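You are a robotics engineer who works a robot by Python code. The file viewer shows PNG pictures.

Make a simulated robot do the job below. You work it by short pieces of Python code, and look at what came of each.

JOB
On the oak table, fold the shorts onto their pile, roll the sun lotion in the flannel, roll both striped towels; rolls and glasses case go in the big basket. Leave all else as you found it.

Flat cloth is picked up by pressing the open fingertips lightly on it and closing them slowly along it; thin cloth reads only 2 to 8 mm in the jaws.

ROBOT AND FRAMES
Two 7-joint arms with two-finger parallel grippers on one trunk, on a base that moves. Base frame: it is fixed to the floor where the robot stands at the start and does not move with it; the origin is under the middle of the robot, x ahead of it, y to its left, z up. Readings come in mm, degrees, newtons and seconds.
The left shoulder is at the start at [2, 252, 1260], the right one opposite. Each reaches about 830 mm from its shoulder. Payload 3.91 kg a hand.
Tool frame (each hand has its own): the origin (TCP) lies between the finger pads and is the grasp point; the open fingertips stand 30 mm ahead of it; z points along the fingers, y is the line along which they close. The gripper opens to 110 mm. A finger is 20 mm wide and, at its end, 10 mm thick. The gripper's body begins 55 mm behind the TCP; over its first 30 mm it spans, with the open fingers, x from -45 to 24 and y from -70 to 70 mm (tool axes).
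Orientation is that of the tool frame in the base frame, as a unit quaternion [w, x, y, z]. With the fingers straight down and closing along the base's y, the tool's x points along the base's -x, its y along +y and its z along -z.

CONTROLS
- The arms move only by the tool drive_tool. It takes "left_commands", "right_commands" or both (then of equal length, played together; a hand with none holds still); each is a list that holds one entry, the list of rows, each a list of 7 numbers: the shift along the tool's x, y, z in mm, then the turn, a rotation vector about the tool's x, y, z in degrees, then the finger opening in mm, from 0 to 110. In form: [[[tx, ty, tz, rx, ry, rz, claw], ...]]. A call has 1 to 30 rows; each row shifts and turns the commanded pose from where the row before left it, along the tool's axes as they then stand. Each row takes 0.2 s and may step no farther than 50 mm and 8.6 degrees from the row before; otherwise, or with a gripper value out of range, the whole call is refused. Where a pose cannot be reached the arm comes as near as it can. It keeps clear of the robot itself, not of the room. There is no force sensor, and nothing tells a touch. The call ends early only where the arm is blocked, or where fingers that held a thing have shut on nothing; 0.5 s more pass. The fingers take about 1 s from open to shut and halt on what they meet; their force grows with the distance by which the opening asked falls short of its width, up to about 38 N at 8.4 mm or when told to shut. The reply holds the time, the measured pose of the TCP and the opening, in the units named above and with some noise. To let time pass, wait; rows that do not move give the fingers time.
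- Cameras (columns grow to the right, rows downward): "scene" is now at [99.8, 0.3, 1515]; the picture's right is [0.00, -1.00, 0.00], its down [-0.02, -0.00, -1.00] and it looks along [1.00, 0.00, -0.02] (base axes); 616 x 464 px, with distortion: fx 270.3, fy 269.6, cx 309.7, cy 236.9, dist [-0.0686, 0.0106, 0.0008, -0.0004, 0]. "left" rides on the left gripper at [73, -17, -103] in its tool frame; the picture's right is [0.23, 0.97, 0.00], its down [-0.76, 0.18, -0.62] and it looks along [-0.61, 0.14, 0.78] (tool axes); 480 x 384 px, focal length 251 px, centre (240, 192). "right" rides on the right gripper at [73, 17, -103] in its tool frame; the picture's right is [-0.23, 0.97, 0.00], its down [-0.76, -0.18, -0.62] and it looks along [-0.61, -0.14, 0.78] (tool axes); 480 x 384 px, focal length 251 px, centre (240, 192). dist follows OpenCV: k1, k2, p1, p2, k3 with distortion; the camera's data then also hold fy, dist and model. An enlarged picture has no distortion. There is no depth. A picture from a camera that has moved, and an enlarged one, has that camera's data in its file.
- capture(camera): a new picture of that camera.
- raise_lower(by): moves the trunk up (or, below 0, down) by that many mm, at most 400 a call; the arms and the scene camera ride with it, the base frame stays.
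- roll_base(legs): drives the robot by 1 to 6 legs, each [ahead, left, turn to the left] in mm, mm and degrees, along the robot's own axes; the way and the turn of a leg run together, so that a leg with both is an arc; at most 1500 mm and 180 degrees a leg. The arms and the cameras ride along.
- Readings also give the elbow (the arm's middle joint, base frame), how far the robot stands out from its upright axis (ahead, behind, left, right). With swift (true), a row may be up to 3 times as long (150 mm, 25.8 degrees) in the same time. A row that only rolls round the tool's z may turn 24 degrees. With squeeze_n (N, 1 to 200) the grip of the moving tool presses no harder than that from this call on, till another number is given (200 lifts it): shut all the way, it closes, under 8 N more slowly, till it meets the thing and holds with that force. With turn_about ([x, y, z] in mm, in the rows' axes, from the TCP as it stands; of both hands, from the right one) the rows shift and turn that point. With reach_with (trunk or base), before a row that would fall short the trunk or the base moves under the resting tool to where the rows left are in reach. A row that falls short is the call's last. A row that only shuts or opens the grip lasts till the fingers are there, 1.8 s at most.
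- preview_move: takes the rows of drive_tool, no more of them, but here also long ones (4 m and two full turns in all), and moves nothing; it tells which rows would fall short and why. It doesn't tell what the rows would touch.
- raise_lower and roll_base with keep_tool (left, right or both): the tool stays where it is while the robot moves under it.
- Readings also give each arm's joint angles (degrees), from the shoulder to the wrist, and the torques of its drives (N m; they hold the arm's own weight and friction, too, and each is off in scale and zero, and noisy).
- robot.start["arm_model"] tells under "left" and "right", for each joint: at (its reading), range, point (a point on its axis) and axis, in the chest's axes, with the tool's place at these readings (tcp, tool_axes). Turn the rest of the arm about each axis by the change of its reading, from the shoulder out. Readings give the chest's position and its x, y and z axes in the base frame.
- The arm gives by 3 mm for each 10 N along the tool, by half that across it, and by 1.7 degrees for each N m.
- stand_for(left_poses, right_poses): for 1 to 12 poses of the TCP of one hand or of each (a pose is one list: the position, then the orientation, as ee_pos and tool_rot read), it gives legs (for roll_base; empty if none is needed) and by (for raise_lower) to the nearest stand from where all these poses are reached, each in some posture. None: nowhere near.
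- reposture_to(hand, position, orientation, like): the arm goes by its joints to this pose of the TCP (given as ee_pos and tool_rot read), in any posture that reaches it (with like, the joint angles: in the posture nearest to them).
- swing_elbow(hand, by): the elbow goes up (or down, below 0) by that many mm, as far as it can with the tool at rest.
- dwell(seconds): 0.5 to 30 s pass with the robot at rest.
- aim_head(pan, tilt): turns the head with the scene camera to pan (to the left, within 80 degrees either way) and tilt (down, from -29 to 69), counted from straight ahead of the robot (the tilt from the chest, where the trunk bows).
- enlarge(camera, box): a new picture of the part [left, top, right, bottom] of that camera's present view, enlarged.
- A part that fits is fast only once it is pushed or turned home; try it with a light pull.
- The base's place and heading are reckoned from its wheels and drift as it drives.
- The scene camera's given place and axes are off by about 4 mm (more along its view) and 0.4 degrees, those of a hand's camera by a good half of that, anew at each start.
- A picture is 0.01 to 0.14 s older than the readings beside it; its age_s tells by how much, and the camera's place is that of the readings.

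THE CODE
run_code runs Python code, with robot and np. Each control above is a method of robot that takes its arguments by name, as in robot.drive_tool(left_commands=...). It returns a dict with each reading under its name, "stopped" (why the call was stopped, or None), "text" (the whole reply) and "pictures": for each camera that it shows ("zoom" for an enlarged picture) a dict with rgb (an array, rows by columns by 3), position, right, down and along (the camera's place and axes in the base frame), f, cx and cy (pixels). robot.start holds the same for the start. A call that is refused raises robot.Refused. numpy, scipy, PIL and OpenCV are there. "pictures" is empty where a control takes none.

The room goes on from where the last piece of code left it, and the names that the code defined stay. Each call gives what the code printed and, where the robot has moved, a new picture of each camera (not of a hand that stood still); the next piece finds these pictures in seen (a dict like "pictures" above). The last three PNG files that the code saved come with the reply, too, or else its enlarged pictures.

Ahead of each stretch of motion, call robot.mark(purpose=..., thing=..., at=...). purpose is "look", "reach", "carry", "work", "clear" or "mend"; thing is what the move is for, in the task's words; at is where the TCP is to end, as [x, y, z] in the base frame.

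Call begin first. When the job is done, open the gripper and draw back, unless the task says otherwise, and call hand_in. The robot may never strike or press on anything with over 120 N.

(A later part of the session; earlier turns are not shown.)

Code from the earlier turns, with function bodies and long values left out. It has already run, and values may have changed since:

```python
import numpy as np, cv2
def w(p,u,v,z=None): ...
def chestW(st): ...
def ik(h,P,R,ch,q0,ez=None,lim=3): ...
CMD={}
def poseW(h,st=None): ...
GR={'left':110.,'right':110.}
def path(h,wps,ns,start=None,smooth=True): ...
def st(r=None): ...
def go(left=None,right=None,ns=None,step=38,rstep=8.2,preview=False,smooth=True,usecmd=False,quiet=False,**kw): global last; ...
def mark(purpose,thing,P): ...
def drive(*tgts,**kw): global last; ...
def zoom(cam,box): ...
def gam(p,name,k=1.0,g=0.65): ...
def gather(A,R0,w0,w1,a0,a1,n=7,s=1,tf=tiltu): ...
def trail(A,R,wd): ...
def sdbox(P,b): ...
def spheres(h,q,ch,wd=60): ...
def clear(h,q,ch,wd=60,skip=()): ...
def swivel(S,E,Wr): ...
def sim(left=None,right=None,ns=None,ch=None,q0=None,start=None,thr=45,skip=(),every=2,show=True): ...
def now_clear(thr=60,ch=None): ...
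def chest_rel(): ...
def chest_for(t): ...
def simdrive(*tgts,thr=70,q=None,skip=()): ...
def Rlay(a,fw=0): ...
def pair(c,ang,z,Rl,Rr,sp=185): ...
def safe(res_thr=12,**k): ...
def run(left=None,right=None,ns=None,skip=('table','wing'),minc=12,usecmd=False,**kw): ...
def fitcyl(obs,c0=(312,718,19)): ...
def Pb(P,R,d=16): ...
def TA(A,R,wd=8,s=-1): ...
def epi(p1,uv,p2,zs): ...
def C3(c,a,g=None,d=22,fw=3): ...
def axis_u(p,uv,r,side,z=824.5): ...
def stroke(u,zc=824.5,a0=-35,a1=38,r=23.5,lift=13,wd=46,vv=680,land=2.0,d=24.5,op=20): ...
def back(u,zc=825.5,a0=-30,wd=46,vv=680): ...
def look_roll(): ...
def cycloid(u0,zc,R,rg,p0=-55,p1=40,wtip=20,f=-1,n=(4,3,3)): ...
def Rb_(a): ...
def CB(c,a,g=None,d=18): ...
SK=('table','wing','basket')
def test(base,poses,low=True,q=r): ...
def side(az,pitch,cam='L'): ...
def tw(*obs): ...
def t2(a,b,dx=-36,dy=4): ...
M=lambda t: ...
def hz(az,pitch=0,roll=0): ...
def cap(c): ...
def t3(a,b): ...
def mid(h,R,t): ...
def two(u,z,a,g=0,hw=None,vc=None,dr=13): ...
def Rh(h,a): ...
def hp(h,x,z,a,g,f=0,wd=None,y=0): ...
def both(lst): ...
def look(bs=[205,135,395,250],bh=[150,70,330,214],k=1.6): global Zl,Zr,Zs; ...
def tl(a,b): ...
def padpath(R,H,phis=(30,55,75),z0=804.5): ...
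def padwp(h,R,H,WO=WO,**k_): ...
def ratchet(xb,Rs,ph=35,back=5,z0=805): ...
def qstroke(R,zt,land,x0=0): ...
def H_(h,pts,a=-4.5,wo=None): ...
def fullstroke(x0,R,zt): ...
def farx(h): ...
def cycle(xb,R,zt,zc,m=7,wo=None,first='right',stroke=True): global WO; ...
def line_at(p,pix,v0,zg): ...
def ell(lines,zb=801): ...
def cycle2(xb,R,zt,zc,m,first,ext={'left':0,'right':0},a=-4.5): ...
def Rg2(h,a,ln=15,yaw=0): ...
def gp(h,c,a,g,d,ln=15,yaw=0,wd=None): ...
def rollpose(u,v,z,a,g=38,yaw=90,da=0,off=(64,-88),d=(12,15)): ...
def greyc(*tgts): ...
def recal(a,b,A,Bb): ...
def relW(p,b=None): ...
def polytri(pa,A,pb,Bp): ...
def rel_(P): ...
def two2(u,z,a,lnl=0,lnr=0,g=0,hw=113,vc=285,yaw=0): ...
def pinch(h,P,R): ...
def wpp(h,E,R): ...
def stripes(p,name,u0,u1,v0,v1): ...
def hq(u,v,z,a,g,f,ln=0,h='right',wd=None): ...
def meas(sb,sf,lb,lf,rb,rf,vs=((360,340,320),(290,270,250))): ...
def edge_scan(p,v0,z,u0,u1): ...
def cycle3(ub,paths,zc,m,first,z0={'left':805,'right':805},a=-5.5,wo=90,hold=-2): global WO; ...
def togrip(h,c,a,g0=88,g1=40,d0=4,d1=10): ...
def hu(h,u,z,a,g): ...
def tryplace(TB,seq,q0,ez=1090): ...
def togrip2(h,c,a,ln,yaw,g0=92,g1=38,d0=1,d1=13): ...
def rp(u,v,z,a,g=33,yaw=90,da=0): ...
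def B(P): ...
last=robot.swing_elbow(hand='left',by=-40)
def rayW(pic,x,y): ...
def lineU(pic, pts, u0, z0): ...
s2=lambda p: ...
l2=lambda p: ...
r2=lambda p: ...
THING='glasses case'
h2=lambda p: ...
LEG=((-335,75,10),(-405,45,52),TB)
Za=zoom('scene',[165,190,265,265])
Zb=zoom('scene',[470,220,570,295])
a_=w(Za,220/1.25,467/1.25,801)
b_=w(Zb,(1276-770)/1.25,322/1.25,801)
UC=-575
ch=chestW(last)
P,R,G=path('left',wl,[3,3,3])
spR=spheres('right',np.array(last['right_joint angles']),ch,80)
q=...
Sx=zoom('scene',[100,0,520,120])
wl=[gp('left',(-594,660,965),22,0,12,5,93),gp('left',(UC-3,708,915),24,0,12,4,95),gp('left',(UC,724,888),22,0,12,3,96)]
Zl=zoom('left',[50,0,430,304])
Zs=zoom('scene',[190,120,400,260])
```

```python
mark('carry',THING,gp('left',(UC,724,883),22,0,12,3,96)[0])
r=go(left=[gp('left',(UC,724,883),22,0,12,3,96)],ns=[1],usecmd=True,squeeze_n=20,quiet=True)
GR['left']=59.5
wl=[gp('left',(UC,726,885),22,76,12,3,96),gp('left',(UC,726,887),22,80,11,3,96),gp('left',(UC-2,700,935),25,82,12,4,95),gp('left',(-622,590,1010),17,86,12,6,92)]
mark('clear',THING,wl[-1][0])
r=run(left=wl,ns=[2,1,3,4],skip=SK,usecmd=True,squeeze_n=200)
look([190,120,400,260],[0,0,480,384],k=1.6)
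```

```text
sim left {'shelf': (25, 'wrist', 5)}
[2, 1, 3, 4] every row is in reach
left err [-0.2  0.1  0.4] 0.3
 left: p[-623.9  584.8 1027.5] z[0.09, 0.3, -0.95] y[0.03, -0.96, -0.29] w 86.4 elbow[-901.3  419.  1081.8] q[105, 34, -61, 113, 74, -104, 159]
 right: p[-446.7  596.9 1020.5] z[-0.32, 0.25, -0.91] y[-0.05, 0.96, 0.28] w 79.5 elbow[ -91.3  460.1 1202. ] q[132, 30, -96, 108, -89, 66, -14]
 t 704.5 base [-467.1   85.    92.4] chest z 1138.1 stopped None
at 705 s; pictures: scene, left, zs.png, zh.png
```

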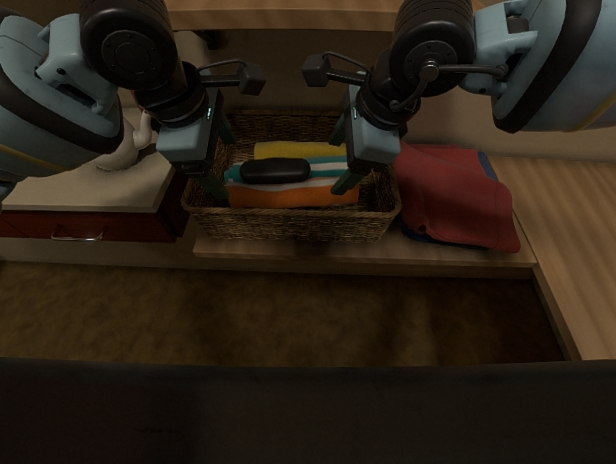

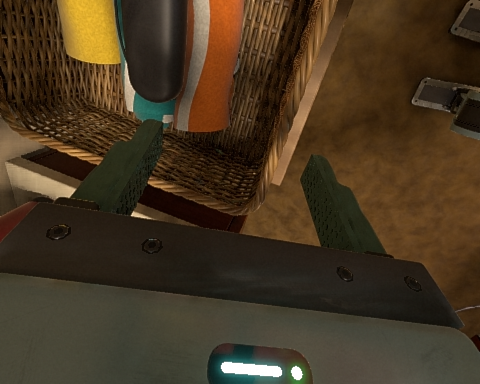

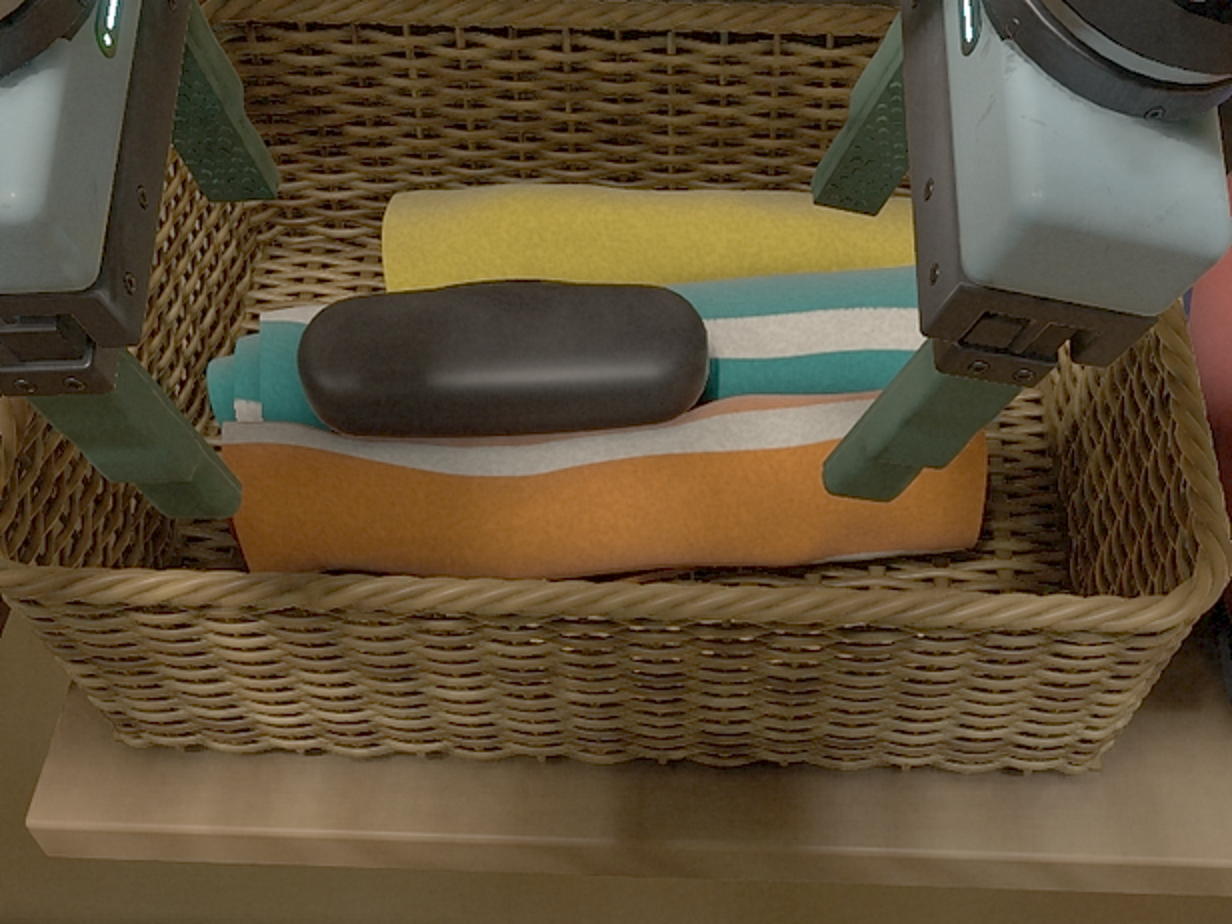

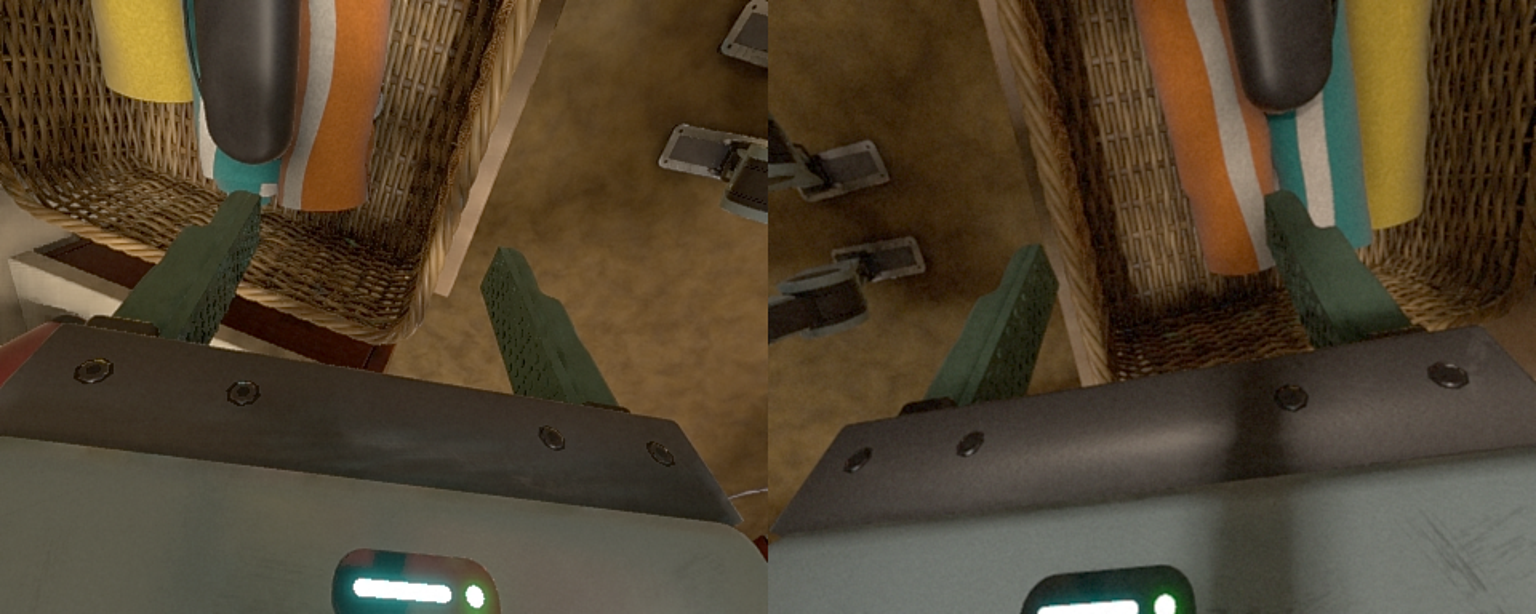

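```python
Z0=Zs
last=robot.dwell(seconds=4)
Zs=zoom('scene',[190,120,400,260]);print('change',np.abs(Zs['rgb'].astype(float)-Z0['rgb']).mean().round(2))
gam(Zs,'/tmp/a.png',1.5,0.55)
Zp=zoom('scene',[370,125,560,270]);gam(Zp,'/tmp/b.png',2.0,0.55)
# height of the case's top, from the scene and the right hand's camera
Zr=zoom('right',[0,0,480,384])
for z in(865,875,885): print(z,w(Zs,708/2,355/2,z).round(),w(Zr,(1280-768)/1.6,113/1.6,z).round())
for p in[(500,284),(500,436)]: print(p,w(Zs,p[0]/2,p[1]/2,885).round())
```

```text
change 2.16
865 [-494.  744.  865.] [-501.  729.  865.]
875 [-494.  733.  875.] [-501.  723.  875.]
885 [-494.  722.  885.] [-500.  718.  885.]
(500, 284) [-577.  759.  885.]
(500, 436) [-567.  676.  885.]
at 709 s; pictures: scene, a.png, b.png
```

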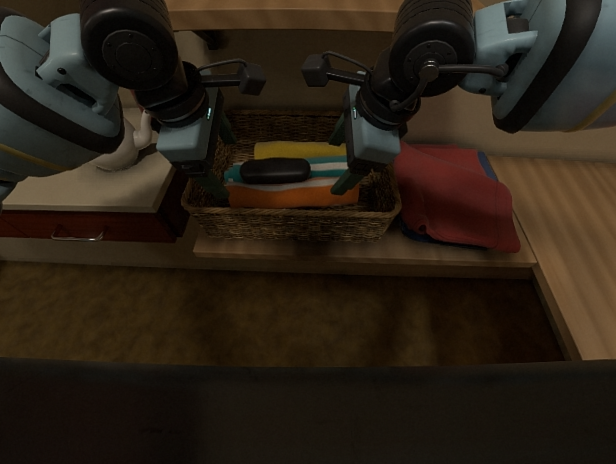

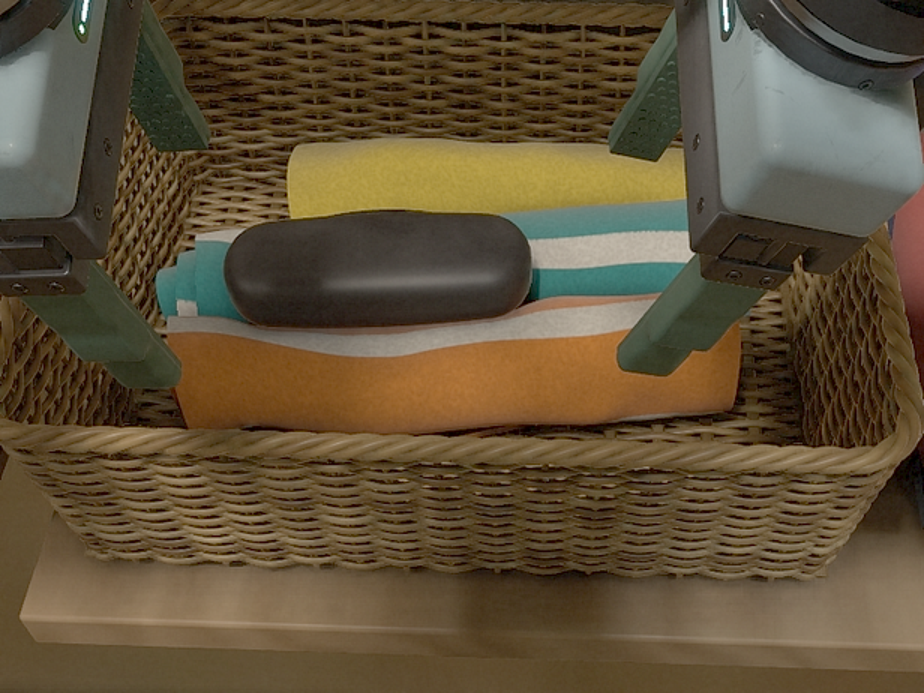

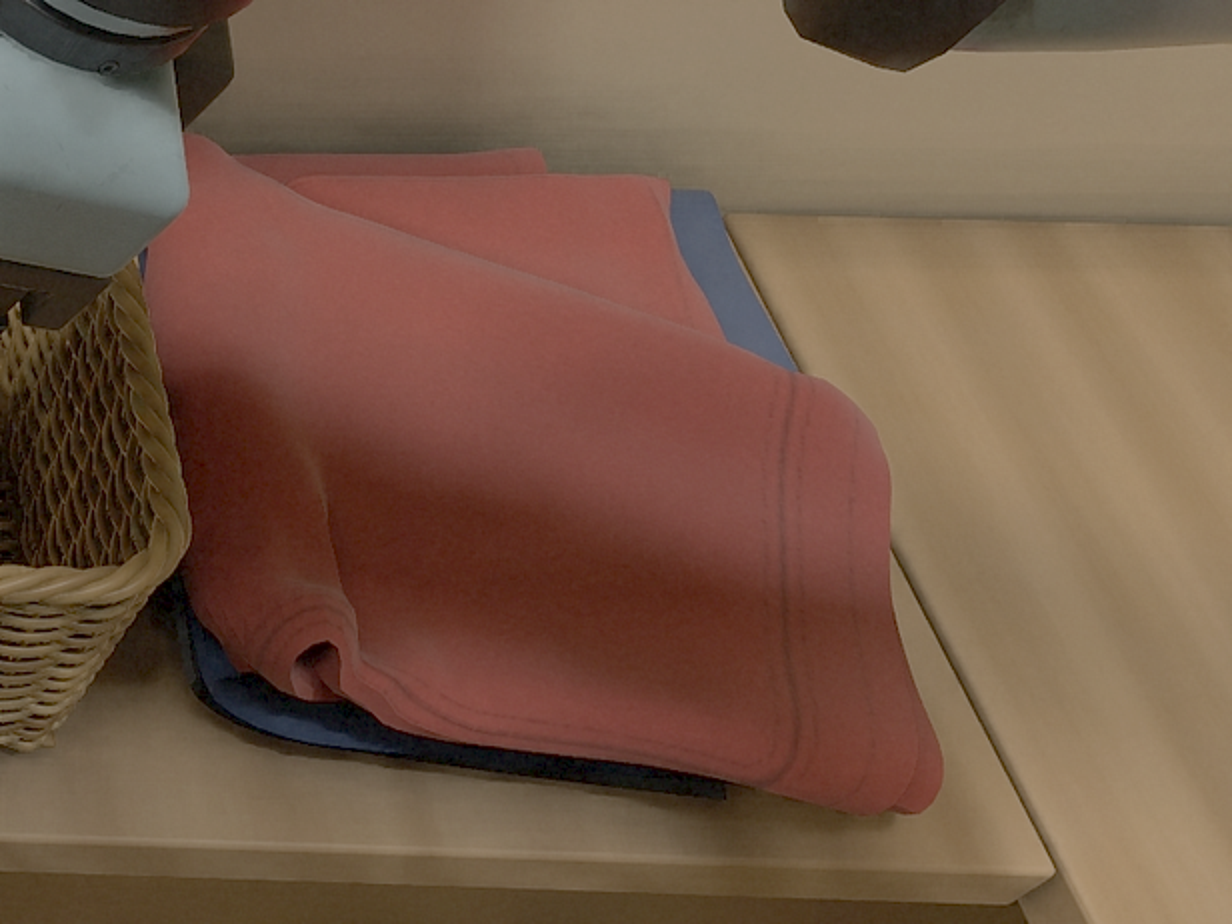

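Request:
hand_in()

```text
Handed in.
```

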